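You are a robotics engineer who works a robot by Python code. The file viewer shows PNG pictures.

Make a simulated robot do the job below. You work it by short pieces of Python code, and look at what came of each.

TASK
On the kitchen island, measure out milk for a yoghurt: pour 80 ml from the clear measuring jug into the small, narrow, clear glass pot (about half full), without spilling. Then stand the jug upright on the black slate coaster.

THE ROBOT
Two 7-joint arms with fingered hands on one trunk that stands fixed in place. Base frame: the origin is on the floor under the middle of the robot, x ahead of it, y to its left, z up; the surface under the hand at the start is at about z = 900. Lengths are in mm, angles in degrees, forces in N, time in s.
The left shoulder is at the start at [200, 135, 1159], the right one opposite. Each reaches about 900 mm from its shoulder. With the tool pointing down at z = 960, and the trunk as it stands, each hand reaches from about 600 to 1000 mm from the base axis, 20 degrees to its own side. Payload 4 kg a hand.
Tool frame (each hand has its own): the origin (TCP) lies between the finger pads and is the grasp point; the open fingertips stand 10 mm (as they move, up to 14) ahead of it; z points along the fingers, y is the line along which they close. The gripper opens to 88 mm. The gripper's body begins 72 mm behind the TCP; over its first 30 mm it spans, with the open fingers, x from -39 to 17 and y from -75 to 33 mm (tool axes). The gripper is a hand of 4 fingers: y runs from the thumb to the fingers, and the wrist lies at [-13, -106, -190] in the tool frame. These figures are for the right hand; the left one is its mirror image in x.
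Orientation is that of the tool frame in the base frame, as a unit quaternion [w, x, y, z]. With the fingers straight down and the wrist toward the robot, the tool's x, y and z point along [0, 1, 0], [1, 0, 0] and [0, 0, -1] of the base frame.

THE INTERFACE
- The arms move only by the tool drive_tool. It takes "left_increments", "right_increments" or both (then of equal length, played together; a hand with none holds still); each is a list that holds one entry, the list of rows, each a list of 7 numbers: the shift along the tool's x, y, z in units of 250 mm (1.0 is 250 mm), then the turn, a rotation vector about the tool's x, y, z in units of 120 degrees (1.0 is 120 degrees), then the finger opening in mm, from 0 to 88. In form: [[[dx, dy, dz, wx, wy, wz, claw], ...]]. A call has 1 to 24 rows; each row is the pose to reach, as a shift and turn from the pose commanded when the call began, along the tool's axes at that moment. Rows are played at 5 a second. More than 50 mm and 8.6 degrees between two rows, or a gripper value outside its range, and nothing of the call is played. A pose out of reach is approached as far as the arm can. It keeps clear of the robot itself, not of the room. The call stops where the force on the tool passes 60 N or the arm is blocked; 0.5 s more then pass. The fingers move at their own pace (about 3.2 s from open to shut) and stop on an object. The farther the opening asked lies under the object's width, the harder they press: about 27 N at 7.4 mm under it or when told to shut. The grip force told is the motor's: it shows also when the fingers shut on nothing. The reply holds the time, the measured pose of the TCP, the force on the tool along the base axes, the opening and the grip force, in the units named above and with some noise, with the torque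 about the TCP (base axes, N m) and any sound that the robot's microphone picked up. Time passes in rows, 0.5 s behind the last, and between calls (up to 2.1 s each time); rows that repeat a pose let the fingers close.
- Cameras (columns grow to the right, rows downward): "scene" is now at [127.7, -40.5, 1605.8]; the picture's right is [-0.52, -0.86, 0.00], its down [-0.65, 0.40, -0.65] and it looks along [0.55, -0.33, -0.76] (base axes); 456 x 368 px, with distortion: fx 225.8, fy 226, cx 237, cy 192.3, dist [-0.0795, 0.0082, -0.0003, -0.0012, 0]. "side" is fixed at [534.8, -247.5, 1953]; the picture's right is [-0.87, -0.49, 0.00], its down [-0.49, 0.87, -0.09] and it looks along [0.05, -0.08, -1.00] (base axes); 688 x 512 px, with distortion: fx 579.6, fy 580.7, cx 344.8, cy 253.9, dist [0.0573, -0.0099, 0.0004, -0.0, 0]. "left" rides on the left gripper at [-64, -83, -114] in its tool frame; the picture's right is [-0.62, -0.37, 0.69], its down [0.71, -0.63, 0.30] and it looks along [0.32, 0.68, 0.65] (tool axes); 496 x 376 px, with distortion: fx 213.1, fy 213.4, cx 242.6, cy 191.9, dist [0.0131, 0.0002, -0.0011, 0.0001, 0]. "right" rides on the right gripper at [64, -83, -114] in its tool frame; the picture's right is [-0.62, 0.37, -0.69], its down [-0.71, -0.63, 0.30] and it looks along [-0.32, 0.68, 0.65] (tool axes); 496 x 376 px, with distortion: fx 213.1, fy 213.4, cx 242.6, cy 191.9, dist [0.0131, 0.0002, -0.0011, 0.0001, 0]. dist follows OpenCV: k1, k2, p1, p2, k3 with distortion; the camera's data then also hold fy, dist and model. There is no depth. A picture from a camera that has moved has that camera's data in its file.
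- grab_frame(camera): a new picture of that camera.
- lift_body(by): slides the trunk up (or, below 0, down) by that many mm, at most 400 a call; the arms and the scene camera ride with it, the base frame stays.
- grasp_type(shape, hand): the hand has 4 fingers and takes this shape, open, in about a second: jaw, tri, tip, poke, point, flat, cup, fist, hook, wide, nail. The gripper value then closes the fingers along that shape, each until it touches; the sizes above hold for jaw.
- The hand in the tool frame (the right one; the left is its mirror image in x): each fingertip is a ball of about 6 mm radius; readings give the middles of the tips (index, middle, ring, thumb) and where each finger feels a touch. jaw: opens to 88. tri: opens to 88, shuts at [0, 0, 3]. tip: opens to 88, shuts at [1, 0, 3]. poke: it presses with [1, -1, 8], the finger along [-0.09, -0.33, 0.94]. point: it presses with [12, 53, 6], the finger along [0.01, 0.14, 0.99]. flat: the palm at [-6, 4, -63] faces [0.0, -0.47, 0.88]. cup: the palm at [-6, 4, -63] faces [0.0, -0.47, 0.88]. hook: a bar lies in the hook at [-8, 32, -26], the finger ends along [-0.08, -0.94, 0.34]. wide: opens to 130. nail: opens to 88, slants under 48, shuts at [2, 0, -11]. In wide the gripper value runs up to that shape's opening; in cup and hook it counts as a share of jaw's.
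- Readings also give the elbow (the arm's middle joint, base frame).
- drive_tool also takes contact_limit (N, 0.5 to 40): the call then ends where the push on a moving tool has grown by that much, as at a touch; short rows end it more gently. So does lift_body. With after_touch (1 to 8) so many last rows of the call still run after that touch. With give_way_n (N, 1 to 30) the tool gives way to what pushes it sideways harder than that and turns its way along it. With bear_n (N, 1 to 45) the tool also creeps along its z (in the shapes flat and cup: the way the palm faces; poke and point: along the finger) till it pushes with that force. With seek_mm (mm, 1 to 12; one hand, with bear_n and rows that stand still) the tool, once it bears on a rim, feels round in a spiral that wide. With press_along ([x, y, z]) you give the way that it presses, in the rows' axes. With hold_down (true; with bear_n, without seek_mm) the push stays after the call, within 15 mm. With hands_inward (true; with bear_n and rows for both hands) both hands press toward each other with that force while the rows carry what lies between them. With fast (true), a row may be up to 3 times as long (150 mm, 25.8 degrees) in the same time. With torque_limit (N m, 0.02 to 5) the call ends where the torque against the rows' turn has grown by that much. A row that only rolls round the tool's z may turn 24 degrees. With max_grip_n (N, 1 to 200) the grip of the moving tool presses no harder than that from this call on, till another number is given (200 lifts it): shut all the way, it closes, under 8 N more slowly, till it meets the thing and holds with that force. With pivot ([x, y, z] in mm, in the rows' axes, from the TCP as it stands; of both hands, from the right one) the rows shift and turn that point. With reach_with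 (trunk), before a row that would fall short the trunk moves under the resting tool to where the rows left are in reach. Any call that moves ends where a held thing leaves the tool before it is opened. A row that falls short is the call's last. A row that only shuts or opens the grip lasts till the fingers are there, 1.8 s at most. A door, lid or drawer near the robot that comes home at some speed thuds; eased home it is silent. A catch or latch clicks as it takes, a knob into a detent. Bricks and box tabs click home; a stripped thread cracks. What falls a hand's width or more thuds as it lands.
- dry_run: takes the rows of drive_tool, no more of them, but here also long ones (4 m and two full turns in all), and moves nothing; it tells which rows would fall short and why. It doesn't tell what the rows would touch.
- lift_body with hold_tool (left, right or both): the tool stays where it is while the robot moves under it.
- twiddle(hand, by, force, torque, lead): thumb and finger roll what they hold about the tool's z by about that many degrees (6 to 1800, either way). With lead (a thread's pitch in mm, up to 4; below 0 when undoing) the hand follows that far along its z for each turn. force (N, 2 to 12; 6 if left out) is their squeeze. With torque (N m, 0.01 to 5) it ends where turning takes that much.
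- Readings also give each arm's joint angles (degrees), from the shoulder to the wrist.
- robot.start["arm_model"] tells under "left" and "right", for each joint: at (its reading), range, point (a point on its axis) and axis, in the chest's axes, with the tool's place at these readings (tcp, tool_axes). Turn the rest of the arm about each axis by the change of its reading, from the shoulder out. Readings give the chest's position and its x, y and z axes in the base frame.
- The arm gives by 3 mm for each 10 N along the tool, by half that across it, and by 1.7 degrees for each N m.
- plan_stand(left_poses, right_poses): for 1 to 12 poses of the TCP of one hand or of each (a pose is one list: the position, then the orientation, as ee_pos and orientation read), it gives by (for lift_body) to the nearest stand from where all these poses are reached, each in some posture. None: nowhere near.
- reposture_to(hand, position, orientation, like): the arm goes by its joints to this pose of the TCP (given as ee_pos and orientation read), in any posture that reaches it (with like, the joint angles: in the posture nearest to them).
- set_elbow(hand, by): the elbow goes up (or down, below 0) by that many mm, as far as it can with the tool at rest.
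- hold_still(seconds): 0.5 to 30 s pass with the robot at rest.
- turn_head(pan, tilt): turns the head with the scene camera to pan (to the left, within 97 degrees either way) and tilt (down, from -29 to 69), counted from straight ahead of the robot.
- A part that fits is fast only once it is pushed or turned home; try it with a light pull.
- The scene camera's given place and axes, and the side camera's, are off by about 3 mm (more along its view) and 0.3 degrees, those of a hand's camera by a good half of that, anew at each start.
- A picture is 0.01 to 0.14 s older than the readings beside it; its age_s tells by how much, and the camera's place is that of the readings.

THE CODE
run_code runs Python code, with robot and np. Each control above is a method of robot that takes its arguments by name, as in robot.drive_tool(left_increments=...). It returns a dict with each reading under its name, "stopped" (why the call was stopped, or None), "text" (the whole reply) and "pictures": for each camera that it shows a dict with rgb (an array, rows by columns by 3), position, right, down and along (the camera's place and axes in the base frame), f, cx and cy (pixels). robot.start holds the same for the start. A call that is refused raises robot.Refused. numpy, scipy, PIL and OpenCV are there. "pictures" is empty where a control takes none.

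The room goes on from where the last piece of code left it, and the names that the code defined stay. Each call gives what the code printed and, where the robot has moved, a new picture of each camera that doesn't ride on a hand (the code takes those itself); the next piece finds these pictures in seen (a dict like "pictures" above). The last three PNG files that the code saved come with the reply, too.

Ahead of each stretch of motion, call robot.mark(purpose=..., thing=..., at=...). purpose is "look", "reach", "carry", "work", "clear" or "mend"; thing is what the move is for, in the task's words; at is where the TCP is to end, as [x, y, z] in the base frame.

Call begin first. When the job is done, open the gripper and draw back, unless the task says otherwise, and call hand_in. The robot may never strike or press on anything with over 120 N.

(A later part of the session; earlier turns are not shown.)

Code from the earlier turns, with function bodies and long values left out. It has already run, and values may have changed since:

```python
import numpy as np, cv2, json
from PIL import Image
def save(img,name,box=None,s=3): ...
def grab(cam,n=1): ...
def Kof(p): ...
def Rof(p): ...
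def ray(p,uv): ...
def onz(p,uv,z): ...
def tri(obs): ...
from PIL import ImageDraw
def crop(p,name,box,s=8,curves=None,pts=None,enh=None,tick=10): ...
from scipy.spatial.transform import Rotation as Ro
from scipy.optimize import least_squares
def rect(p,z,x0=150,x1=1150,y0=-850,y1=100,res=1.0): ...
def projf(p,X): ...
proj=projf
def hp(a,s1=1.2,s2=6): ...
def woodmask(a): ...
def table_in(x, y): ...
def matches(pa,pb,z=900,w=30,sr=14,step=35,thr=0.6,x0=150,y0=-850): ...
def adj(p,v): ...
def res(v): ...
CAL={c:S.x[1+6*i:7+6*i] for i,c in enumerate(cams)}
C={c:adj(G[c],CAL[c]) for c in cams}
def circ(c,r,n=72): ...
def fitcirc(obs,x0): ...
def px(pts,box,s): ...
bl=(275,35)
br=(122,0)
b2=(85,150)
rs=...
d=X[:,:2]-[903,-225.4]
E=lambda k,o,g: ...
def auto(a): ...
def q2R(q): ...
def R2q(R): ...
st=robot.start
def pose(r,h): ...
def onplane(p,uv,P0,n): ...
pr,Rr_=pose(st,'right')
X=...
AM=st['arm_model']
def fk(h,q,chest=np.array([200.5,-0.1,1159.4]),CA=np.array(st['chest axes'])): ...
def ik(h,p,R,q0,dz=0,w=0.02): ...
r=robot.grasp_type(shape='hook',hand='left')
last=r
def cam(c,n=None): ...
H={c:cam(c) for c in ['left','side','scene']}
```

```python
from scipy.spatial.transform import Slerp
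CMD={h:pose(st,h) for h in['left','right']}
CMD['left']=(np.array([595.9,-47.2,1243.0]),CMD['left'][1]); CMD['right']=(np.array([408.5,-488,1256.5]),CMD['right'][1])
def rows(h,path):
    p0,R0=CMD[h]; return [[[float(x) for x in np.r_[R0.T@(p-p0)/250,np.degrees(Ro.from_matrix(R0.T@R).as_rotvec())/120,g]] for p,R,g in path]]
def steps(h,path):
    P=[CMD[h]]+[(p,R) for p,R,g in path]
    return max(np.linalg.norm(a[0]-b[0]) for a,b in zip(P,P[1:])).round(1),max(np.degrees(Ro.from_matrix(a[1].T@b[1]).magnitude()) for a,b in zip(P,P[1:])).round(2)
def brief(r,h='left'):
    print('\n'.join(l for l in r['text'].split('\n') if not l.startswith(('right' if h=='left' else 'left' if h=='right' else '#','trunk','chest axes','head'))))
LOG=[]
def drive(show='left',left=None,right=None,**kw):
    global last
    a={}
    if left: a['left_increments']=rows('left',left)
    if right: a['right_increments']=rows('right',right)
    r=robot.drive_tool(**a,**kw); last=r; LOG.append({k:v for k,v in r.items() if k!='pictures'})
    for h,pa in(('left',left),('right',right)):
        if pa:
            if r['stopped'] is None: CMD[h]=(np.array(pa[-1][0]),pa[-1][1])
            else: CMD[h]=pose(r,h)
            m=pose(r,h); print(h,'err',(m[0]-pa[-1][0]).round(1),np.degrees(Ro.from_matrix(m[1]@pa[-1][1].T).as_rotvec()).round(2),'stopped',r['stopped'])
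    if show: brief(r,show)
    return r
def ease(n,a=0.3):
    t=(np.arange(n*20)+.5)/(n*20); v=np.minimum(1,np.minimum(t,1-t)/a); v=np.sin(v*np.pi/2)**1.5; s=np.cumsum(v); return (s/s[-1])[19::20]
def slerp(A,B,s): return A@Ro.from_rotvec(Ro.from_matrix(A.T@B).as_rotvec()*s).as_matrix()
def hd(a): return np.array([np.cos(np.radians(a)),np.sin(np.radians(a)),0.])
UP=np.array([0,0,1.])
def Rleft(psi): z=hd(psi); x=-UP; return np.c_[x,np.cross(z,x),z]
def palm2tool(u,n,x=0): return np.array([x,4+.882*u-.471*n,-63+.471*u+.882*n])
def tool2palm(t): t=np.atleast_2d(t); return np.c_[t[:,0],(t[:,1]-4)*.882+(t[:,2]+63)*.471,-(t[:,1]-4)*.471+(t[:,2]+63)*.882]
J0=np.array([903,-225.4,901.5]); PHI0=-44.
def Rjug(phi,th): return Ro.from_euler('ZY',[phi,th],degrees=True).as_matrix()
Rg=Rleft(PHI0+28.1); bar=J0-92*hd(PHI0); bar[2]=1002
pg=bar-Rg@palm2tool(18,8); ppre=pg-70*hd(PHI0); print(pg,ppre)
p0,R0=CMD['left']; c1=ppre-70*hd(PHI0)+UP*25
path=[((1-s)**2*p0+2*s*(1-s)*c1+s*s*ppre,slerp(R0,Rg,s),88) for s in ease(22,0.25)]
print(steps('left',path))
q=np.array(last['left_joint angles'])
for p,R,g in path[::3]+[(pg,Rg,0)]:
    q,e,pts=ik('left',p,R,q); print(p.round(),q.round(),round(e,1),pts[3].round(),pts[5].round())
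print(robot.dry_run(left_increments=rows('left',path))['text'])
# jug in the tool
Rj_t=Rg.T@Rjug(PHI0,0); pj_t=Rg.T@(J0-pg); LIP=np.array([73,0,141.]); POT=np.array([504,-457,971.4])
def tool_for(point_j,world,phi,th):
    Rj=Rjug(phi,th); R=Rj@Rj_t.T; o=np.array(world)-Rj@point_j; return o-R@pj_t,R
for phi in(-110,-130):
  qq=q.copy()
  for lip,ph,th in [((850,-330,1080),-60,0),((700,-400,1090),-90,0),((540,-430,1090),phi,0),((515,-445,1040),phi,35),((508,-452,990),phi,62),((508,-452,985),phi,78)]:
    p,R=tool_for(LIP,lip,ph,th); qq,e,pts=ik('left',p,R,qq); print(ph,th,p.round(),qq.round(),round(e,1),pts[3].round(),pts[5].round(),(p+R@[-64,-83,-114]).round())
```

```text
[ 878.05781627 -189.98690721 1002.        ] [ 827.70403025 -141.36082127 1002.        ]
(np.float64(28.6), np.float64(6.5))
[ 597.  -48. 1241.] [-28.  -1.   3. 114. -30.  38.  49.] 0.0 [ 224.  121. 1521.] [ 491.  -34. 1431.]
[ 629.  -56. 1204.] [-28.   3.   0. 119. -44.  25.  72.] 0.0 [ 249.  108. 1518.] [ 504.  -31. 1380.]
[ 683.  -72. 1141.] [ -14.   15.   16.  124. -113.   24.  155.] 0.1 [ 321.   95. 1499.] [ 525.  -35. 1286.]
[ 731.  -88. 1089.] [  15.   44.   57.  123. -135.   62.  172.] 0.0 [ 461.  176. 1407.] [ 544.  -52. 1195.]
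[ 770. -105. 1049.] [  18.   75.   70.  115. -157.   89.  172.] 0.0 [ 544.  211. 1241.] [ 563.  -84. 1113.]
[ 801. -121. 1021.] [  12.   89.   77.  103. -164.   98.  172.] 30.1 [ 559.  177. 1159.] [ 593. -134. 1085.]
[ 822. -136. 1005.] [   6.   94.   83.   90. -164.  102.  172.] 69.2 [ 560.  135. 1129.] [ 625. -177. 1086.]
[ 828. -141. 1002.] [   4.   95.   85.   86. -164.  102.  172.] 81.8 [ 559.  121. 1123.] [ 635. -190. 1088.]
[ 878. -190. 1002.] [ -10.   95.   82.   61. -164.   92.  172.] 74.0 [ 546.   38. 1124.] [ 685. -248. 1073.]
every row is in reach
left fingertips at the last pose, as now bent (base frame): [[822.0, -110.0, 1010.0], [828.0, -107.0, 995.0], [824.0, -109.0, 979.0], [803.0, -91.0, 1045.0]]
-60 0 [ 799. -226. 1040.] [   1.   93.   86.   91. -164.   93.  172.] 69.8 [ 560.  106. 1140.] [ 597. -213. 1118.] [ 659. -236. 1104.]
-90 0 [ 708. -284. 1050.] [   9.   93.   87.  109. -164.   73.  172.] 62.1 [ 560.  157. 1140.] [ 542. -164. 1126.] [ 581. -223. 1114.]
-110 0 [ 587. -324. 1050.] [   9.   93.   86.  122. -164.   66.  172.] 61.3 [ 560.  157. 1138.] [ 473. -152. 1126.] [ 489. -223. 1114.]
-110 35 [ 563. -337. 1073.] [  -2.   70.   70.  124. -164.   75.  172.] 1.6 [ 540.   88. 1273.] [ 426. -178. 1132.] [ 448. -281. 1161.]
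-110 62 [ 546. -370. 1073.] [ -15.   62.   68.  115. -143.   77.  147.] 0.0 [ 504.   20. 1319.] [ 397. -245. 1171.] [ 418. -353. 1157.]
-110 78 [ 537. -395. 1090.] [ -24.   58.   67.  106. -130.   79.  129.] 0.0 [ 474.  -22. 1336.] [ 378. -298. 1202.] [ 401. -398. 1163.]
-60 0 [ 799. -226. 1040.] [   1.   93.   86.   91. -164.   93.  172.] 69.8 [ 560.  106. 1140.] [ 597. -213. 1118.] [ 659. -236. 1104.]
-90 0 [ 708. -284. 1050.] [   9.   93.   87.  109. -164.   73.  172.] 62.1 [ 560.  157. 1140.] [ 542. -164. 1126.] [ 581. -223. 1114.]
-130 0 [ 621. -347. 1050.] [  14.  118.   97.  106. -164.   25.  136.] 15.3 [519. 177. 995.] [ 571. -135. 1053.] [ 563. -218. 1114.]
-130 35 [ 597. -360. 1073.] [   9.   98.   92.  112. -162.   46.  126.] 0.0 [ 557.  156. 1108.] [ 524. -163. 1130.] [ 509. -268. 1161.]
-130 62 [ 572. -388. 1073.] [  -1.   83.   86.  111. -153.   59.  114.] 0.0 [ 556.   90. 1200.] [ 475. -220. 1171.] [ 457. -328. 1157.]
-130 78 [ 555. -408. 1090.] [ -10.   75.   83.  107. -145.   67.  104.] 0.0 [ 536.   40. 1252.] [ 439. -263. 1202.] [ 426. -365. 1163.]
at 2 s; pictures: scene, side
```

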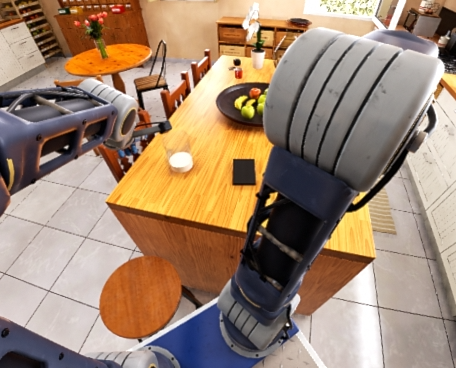

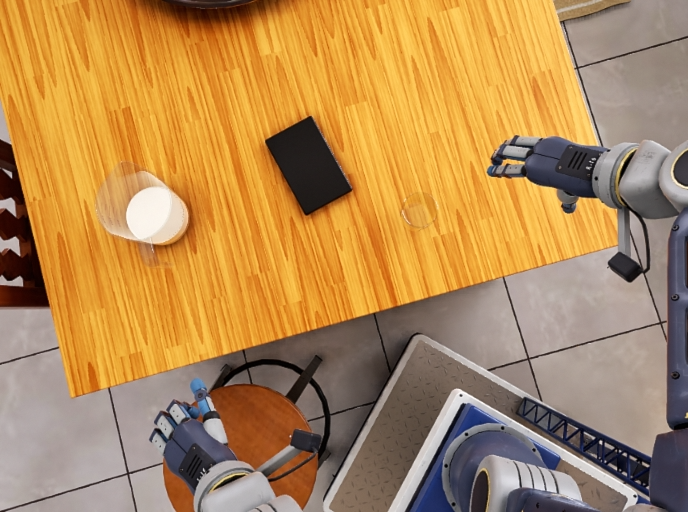

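```python
qpre,e,pts=ik('left',ppre,Rg,np.array([-30,45,15,95,30,-70,-10.])); print(qpre.round(),e,pts[3].round(),pts[5].round())
q,e,pts=ik('left',pg,Rg,qpre); print(q.round(),e,pts[3].round(),pts[5].round())
for phi in(-110,-130):
  qq=q.copy()
  for lip,ph,th in [((850,-330,1080),-60,0),((700,-400,1090),-90,0),((540,-430,1090),phi,0),((515,-445,1040),phi,35),((508,-452,990),phi,62),((508,-452,985),phi,78),((708,-514,1055),-100,0)]:
    p,R=tool_for(LIP,lip,ph,th); qq,e,pts=ik('left',p,R,qq); print(ph,th,p.round(),qq.round(),round(e,1),pts[3].round(),pts[5].round(),(p+R@[-64,-83,-114]).round())
qa=np.array(last['left_joint angles'])
for s in np.linspace(0,1,9):
    a=fk('left',qa+(qpre-qa)*s); print(s,a[0].round(),a[2][5].round())
```

```text
[-18.  74.  30.  84.  41. -93.  53.] 0.01057791048954284 [ 530.    5. 1229.] [ 616. -191.  989.]
[-24.  81.  31.  61.  42. -84.  43.] 0.007300446948346725 [ 521.  -29. 1184.] [ 666. -240.  989.]
-60 0 [ 799. -226. 1040.] [-21.  68.  32.  89.  33. -87.  52.] 0.0 [ 516.   -8. 1263.] [ 582. -215. 1027.] [ 659. -236. 1104.]
-90 0 [ 708. -284. 1050.] [-18.  62.  32. 108.   9. -80.  61.] 0.0 [ 509.   13. 1303.] [ 525. -167. 1037.] [ 581. -223. 1114.]
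-110 0 [ 587. -324. 1050.] [-20.  59.  33. 120.  -6. -82.  63.] 0.0 [ 498.    2. 1316.] [ 456. -151. 1037.] [ 489. -223. 1114.]
-110 35 [ 563. -337. 1073.] [-31.  42.  28. 124.  17. -63.  34.] 0.0 [ 417.  -15. 1408.] [ 427. -177. 1130.] [ 448. -281. 1161.]
-110 62 [ 546. -370. 1073.] [-44.  38.  23. 115.  44. -53.  -3.] 0.0 [ 368.  -48. 1423.] [ 397. -245. 1171.] [ 418. -353. 1157.]
-110 78 [ 537. -395. 1090.] [-51.  38.  23. 106.  63. -52. -32.] 0.0 [ 346.  -66. 1423.] [ 378. -298. 1202.] [ 401. -398. 1163.]
-100 0 [ 736. -402. 1014.] [-23.  76.  38.  81.  -1. -63.  54.] 0.0 [ 519.  -24. 1219.] [ 576. -254. 1002.] [ 622. -319. 1078.]
-60 0 [ 799. -226. 1040.] [-21.  68.  32.  89.  33. -87.  52.] 0.0 [ 516.   -8. 1263.] [ 582. -215. 1027.] [ 659. -236. 1104.]
-90 0 [ 708. -284. 1050.] [-18.  62.  32. 108.   9. -80.  61.] 0.0 [ 509.   13. 1303.] [ 525. -167. 1037.] [ 581. -223. 1114.]
-130 0 [ 621. -347. 1050.] [-16.  61.  28. 107. -35. -63.  79.] 0.0 [ 512.   28. 1308.] [ 556. -139. 1037.] [ 563. -218. 1114.]
-130 35 [ 597. -360. 1073.] [-29.  43.  17. 112. -20. -48.  55.] 0.0 [ 433.   -8. 1397.] [ 524. -163. 1130.] [ 509. -268. 1161.]
-130 62 [ 572. -388. 1073.] [-51.  38.   2. 111.   1. -36.  29.] 0.0 [ 356.  -59. 1423.] [ 475. -220. 1171.] [ 457. -328. 1157.]
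-130 78 [ 555. -408. 1090.] [-69.  36. -14. 107.  18. -27.  10.] 0.0 [ 293.  -88. 1429.] [ 439. -263. 1202.] [ 426. -365. 1163.]
-100 0 [ 736. -402. 1014.] [-40.  69.   9.  81.  10. -61.  77.] 0.0 [ 462.  -95. 1257.] [ 576. -254. 1002.] [ 622. -319. 1078.]
0.0 [ 594.  -45. 1245.] [ 489.  -33. 1435.]
0.125 [ 634. -137. 1220.] [ 525.  -68. 1396.]
0.25 [ 670. -214. 1203.] [ 557.  -98. 1349.]
0.375 [ 708. -268. 1191.] [ 583. -125. 1296.]
0.5 [ 750. -295. 1176.] [ 603. -147. 1239.]
0.625 [ 792. -292. 1152.] [ 617. -164. 1178.]
0.75 [ 825. -260. 1114.] [ 623. -177. 1116.]
0.875 [ 840. -206. 1062.] [ 623. -186. 1052.]
1.0 [ 828. -141. 1002.] [ 616. -191.  989.]
at 2 s; pictures: none, as the robot has not moved
```

```python
def wrist_path(s):
    qd=qa+(qpre-qa)*s; p=(1-s)**2*p0+2*s*(1-s)*c1+s*s*ppre
    f=lambda v: np.r_[fk('left',np.r_[v,qd[4:]])[0]-p,0.01*(v-qd[:4])]
    v=least_squares(f,qd[:4]).x; R=fk('left',np.r_[v,qd[4:]])[1]; u,_,vt=np.linalg.svd(R); return p,u@vt
path=[wrist_path(s)+(88,) for s in ease(23,0.25)]; path[-1]=(ppre,Rg,88)
print(steps('left',path))
q=qa.copy()
for p,R,g in path:
    q,e,pts=ik('left',p,R,q,w=0.2); print(p.round(),q.round(),round(e,1),pts[5].round())
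d=robot.dry_run(left_increments=rows('left',path)); print(d)
```

```text
(np.float64(27.5), np.float64(7.65))
[ 597.  -47. 1242.] [-27.  -1.   3. 114. -29.  38.  48.] 0.0 [ 492.  -34. 1432.]
[ 602.  -49. 1236.] [-27.  -0.   2. 114. -28.  36.  48.] 0.0 [ 498.  -32. 1426.]
[ 612.  -51. 1224.] [-26.   1.   1. 115. -26.  33.  49.] 0.1 [ 508.  -26. 1413.]
[ 626.  -55. 1207.] [-25.   4.   1. 115. -23.  27.  49.] 0.2 [ 522.  -19. 1395.]
[ 643.  -60. 1187.] [-23.   7.   1. 116. -19.  20.  49.] 0.3 [ 536.  -11. 1371.]
[ 661.  -65. 1167.] [-20.  10.   1. 117. -15.  13.  49.] 0.3 [ 550.   -4. 1344.]
[ 678.  -70. 1147.] [-18.  14.   3. 118. -13.   6.  51.] 0.3 [5.610e+02 1.000e+00 1.316e+03]
[ 694.  -75. 1129.] [-17.  17.   3. 118. -11.  -2.  53.] 0.2 [ 569.    4. 1289.]
[ 710.  -80. 1112.] [-17.  21.   2. 119.  -8.  -9.  55.] 0.2 [ 576.    5. 1261.]
[ 724.  -86. 1096.] [-18.  25.   1. 119.  -5. -16.  56.] 0.2 [ 581.    4. 1234.]
[ 738.  -91. 1082.] [-19.  29.   1. 119.  -1. -24.  57.] 0.2 [ 5.850e+02 -1.000e+00  1.207e+03]
[ 751.  -96. 1068.] [-20.  33.   0. 118.   3. -31.  59.] 0.2 [ 587.   -7. 1181.]
[ 763. -101. 1056.] [-21.  37.   0. 117.   7. -37.  60.] 0.2 [ 589.  -17. 1155.]
[ 774. -107. 1045.] [-23.  41.   0. 116.  12. -44.  61.] 0.2 [ 590.  -29. 1130.]
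[ 785. -112. 1035.] [-24.  45.   0. 114.  18. -50.  63.] 0.2 [ 591.  -44. 1106.]
[ 795. -117. 1026.] [-26.  49.   1. 111.  24. -56.  64.] 0.2 [ 592.  -62. 1082.]
[ 803. -123. 1019.] [-28.  53.   2. 108.  30. -61.  65.] 0.2 [ 593.  -83. 1059.]
[ 811. -128. 1012.] [-30.  57.   3. 103.  38. -67.  65.] 0.2 [ 596. -108. 1038.]
[ 818. -133. 1008.] [-31.  61.   4.  98.  45. -71.  65.] 0.2 [ 601. -135. 1019.]
[ 823. -137. 1005.] [-32.  64.   5.  92.  51. -75.  65.] 0.2 [ 606. -160. 1005.]
[ 826. -140. 1003.] [-33.  67.   6.  87.  55. -78.  64.] 0.2 [ 612. -178.  995.]
[ 827. -141. 1002.] [-34.  69.   6.  85.  58. -80.  64.] 0.1 [ 615. -189.  990.]
[ 828. -141. 1002.] [-34.  69.   6.  84.  58. -80.  64.] 0.0 [ 616. -191.  989.]
{'stopped': None, 'text': 'every row is in reach\nleft fingertips at the last pose, as now bent (base frame): [[822.0, -110.0, 1010.0], [828.0, -107.0, 995.0], [824.0, -109.0, 979.0], [803.0, -91.0, 1045.0]]', 'every row is in reach': '', 'left fingertips at the last pose, as now bent (base frame)': [[822.0, -110.0, 1010.0], [828.0, -107.0, 995.0], [824.0, -109.0, 979.0], [803.0, -91.0, 1045.0]], 'pictures': {}}
at 2 s; pictures: scene, side
```

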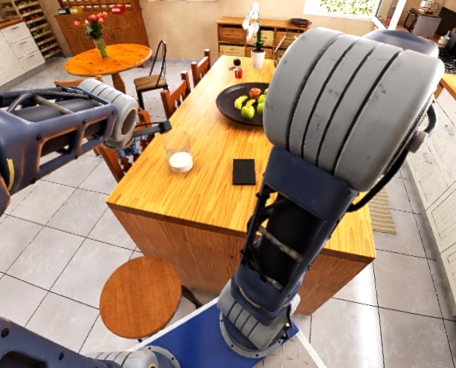

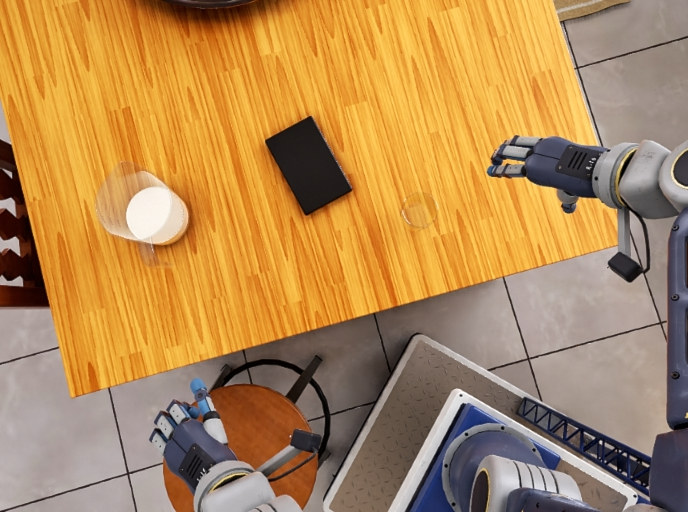

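```python
path=[(p,R,76) for p,R,g in path]
robot.mark(purpose="reach",thing="handle of the clear measuring jug",at=[float(x) for x in ppre])
r=drive(left=path)
H={c:cam(c) for c in ['left','side','scene','right']}
print(tool2palm(np.array(r['left_fingertips'])).round(1))
save(H['left']['rgb'],'a.png',None,2.5)
crop(H['side'],'b.png',(80,150,300,350),5)
crop(H['right'],'c.png',(40,0,240,120),6)
```

```text
left err [-1.1  0.9  1.5] [0.02 0.16 0.12] stopped None
t: 7.3
left_ee_pos: [826.6, -140.5, 1003.5]
left_orientation: [0.699, 0.097, 0.701, -0.097]
left_ft_force: [-0.8, -1.0, -0.6]
left_ft_torque: [0.02, -0.03, -0.01]
left_finger_gap: 34.8
left_finger_force: 0.1
left_shape: hook
left_fingertips: [[-7.3, 22.6, -16.3], [8.2, 24.0, -12.3], [24.4, 19.4, -15.8], [-42.8, 41.5, -35.3]]
left_joint angles: [-32.6, 68.3, 8.3, 84.9, 57.1, -81.4, 63.1]
left_elbow: [493.7, -58.3, 1259.6]
left joints allow a turn about the tool's z of: [240.0, -180.0]
chest position: [200.8, -0.3, 1159.4]
[[ -7.3  38.4  32.4]
 [  8.2  41.5  35.3]
 [ 24.4  35.8  34.4]
 [-42.8  46.1   6.8]]
at 7 s; pictures: scene, side, a.png, b.png, c.png
```

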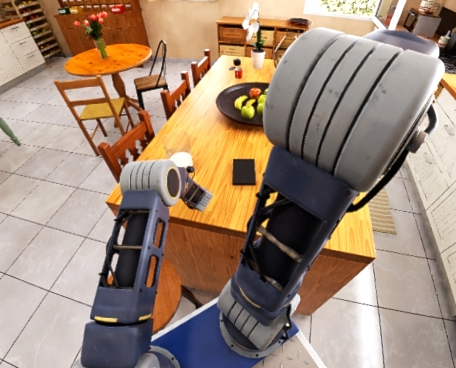

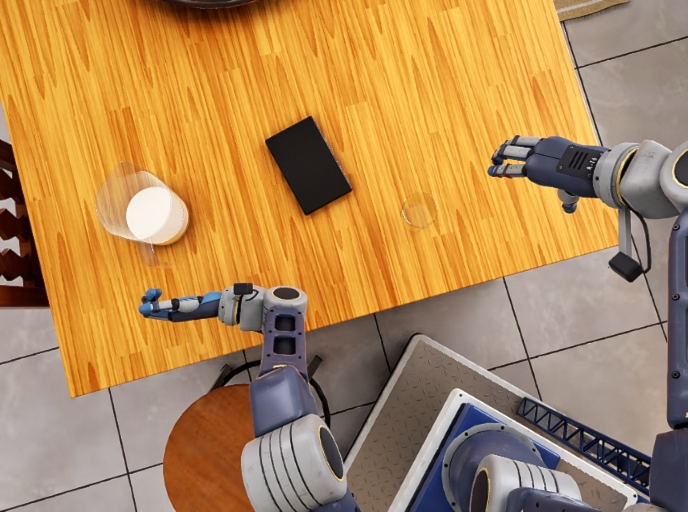

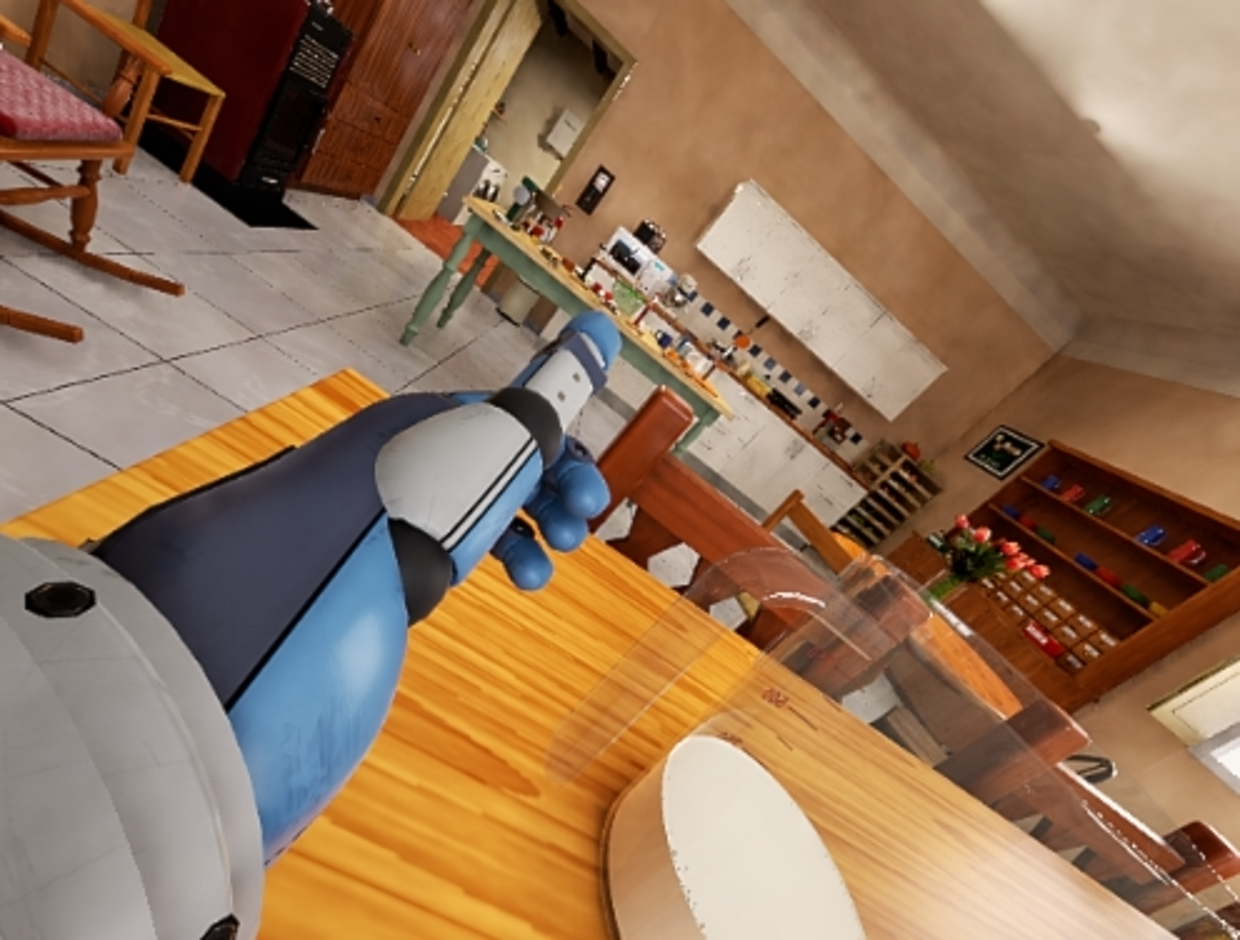

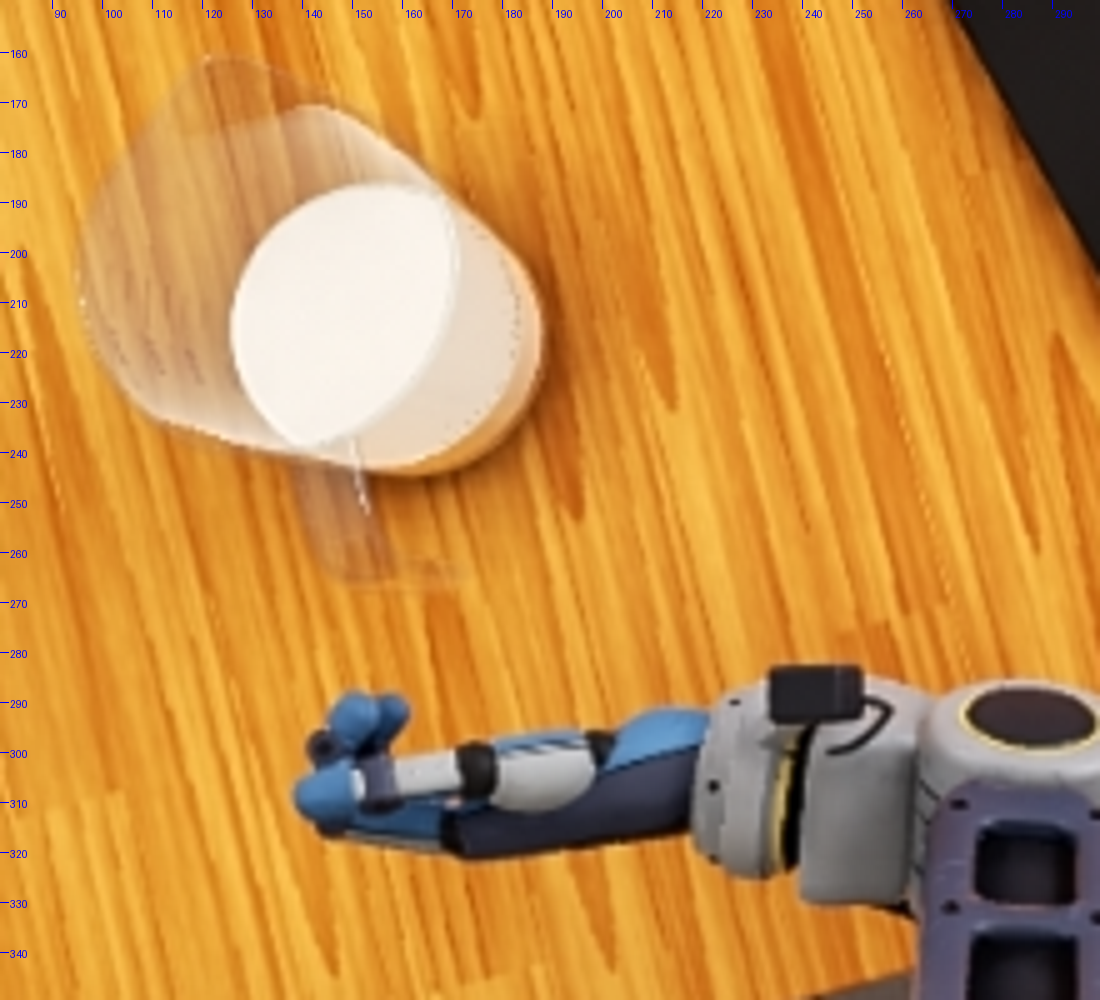

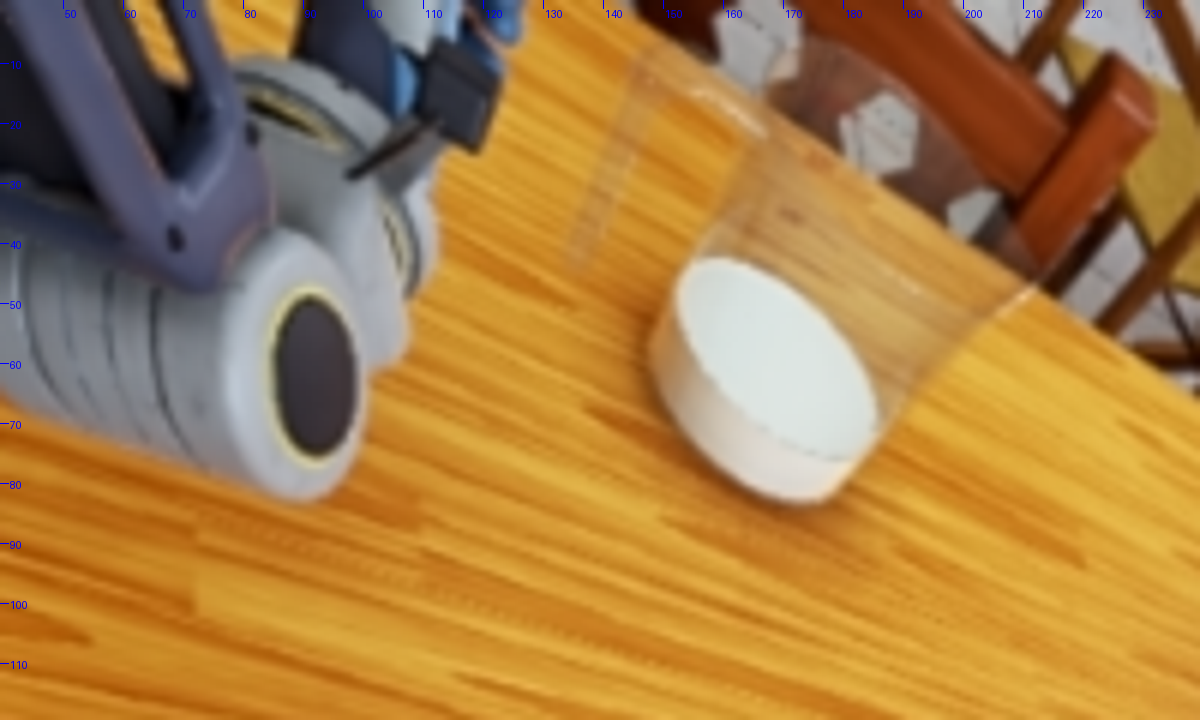

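```python
H1=H
def plane_img(p,O,e1,e2,r1,r2,s=4,grid=10,name=None,enh=None,curves=None):
    a=np.arange(r1[0],r1[1],1/s); b=np.arange(r2[1],r2[0],-1/s); A,B=np.meshgrid(a,b)
    X=O+A.reshape(-1,1)*e1+B.reshape(-1,1)*e2; uv=proj(p,X).reshape(A.shape+(2,)).astype(np.float32)
    im=cv2.remap(p['rgb'].astype(np.float32),uv[...,0],uv[...,1],cv2.INTER_CUBIC)
    if enh: im=enh(im)
    im=Image.fromarray(np.clip(im,0,255).astype(np.uint8)); d=ImageDraw.Draw(im)
    for u in range(int(np.ceil(r1[0]/grid))*grid,int(r1[1]),grid):
        for v in range(int(np.ceil(r2[0]/grid))*grid,int(r2[1]),grid):
            x,y=(u-r1[0])*s,(r2[1]-v)*s; d.ellipse([x-1,y-1,x+1,y+1],fill=(0,0,255))
        d.text(((u-r1[0])*s-8,0),str(u),fill=(0,255,255))
    for v in range(int(np.ceil(r2[0]/grid))*grid,int(r2[1]),grid): d.text((0,(r2[1]-v)*s-5),str(v),fill=(0,255,255))
    if name: im.save(name)
    return im
plane_img(H['left'],J0,hd(PHI0),UP,(-120,85),(-15,165),5.5,name='a.png')
plane_img(C['right'],J0,hd(PHI0),UP,(-120,85),(-15,165),5.5,name='b.png')
ims=[plane_img(p,J0-92*hd(PHI0),hd(PHI0-90),UP,(-40,40),(0,160),5,enh=e) for p,e in((C['left'],None),(C['left'],auto),(H['left'],None))]
Image.fromarray(np.hstack([np.array(i) for i in ims])).save('c.png')
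```

```text
at 7 s; pictures: a.png, b.png, c.png
```

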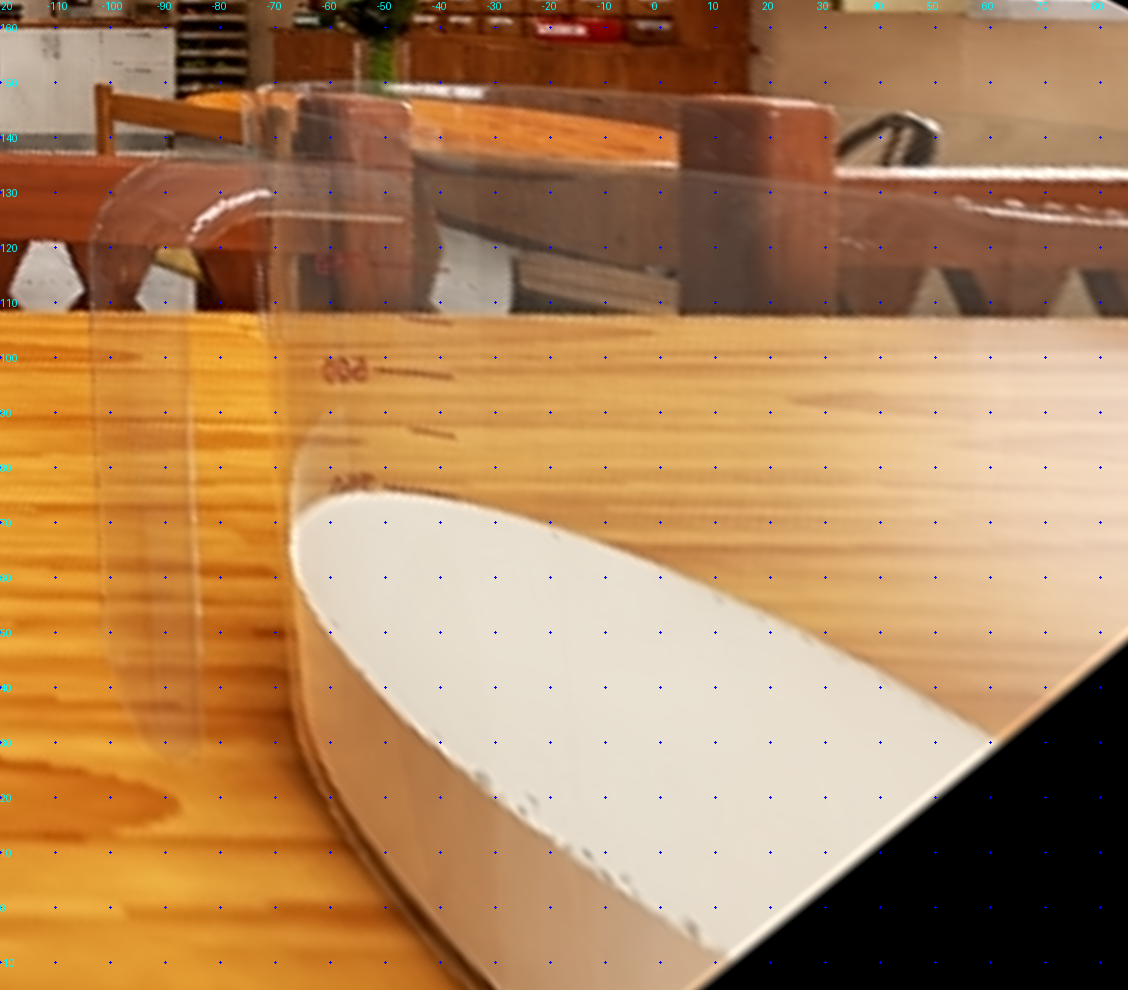

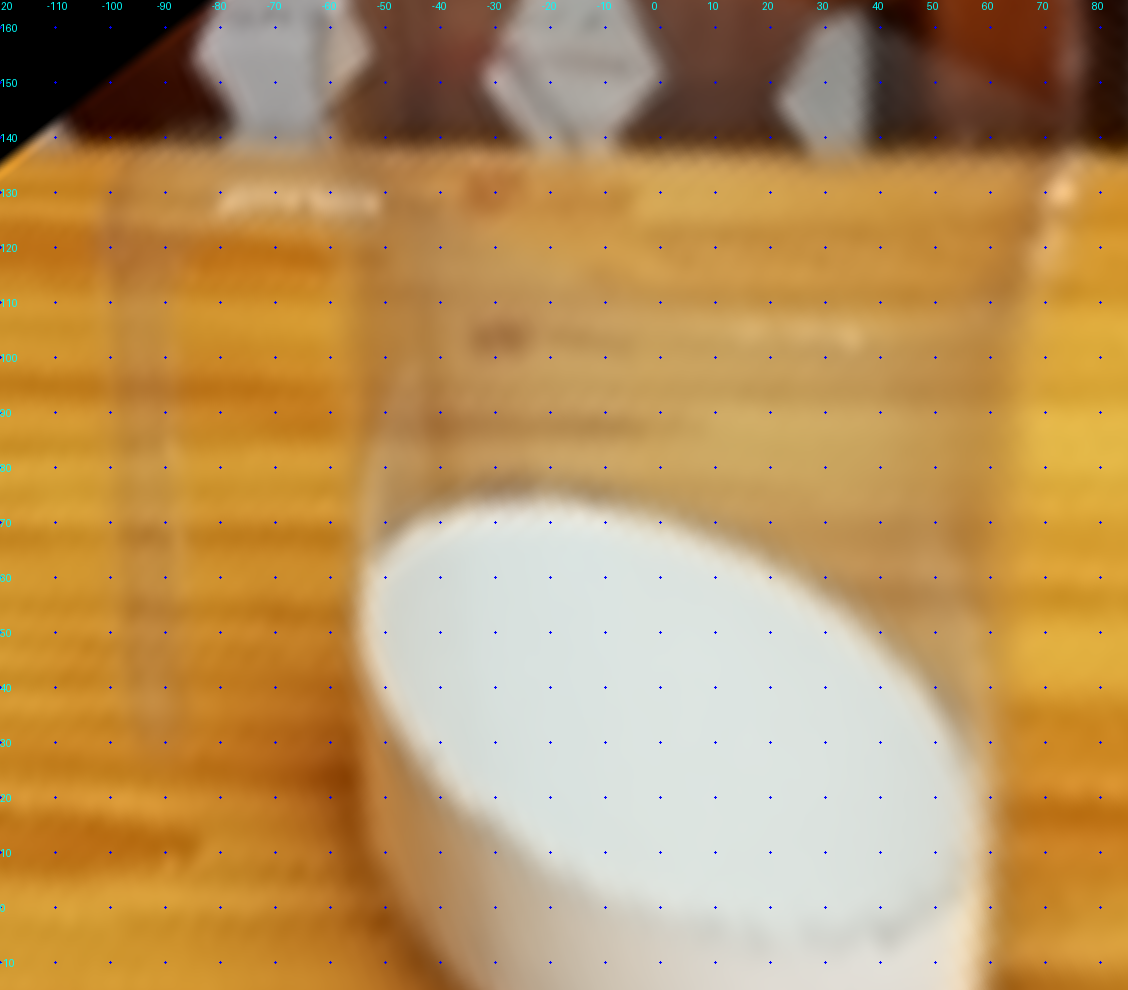

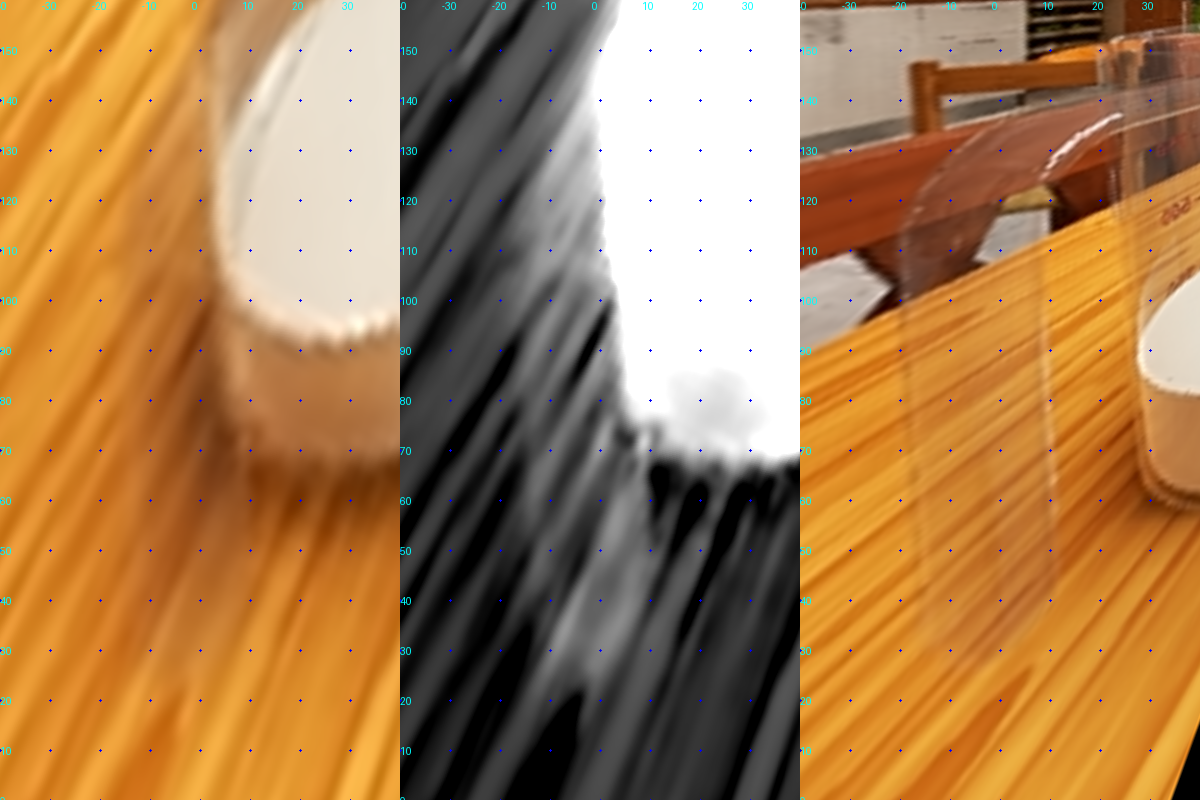

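```python
cap,e=tri([(H['side'],(286,293.3)),(H['right'],(91.7,61.3))]); W=fk('left',last['left_joint angles'])[2][5]; print(cap,e,W,cap-W,np.linalg.norm(cap-W))
ax=(cap-W)/np.linalg.norm(cap-W)
print(np.linalg.norm(onplane(H['right'],px([(300,503),(280,228),(222,340)],(40,0),6),cap-4*ax,ax)-cap,axis=1))
def grasp_pose(u=8,rp=-106.7,h=101,pitch=10):
    R=Ro.from_rotvec(hd(PHI0-90)*np.radians(pitch)).as_matrix()@Rg
    P=J0+rp*hd(PHI0)+UP*h+1.5*hd(PHI0+90); return P-R@palm2tool(u,0),R
pG,RG=grasp_pose(); print(pG,RG@palm2tool(0,100)-RG@palm2tool(0,0))
q,e,pts=ik('left',pG,RG,np.array(last['left_joint angles'])); a6=np.cross(pts[5]-pts[4],pts[6]-pts[5]); a6/=np.linalg.norm(a6); print(q.round(),pts[5],a6)
```

```text
[ 626.6083045  -220.79148084 1011.37432051] [array([0.03, 0.28]), array([0.31, 0.15])] [ 613.68063639 -190.12224997  993.65166317] [ 12.92766811 -30.66923087  17.72265734] 37.707014045707346
[36.6166881  33.97312015 36.18826137]
[ 880.59747954 -176.45473177 1012.4774155 ] [ 70.82939393 -68.40600063  17.36277726]
[-33.  78.   8.  61.  56. -78.  61.] [ 671.88997022 -229.05260604  979.60552271] [ 0.24669818 -0.74989261  0.61384125]
at 7 s; pictures: none, as the robot has not moved
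```

```python
robot.mark(purpose="reach",thing="handle of the clear measuring jug",at=[float(x) for x in pG])
p0,R0=CMD['left']
ss=ease(10,0.45)
path=[(p0+(pG-p0)*s,slerp(R0,RG,min(1,s*1.2)),76) for s in ss]+[(pG,RG,g) for g in(70,64,58,52,46,46)]
r=drive(left=path)
H={c:cam(c) for c in ['left','side','right']}
print(tool2palm(np.array(r['left_fingertips'])).round(1))
crop(H['left'],'a.png',(120,90,420,376),4)
crop(H['side'],'b.png',(80,150,240,310),6)
crop(H['right'],'c.png',(80,0,240,120),7)
```

```text
left err [-0.9  2.  -0.2] [ 0.18  0.27 -0.17] stopped None
t: 11.0
left_ee_pos: [879.7, -174.5, 1012.3]
left_orientation: [0.746, 0.063, 0.65, -0.134]
left_ft_force: [0.3, 0.3, 0.0]
left_mean force: [-0.19, 0.11, 0.09]
left_ft_torque: [0.01, 0.0, -0.01]
left_finger_gap: 21.7
left_finger_force: 0.0
left_shape: hook
left_fingertips: [[-6.0, 9.8, -26.5], [7.8, 11.5, -22.6], [22.7, 8.1, -26.9], [-39.1, 42.5, -35.2]]
left_joint angles: [-33.3, 77.3, 8.6, 63.2, 56.1, -78.3, 61.6]
left_elbow: [496.7, -64.6, 1201.6]
left joints allow a turn about the tool's z of: [270.0, -170.0]
chest position: [200.9, -0.4, 1159.4]
[[ -6.   22.3  29.5]
 [  7.8  25.6  32.1]
 [ 22.7  20.6  29.9]
 [-39.1  47.1   6.4]]
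at 11 s; pictures: scene, side, a.png, b.png, c.png
```

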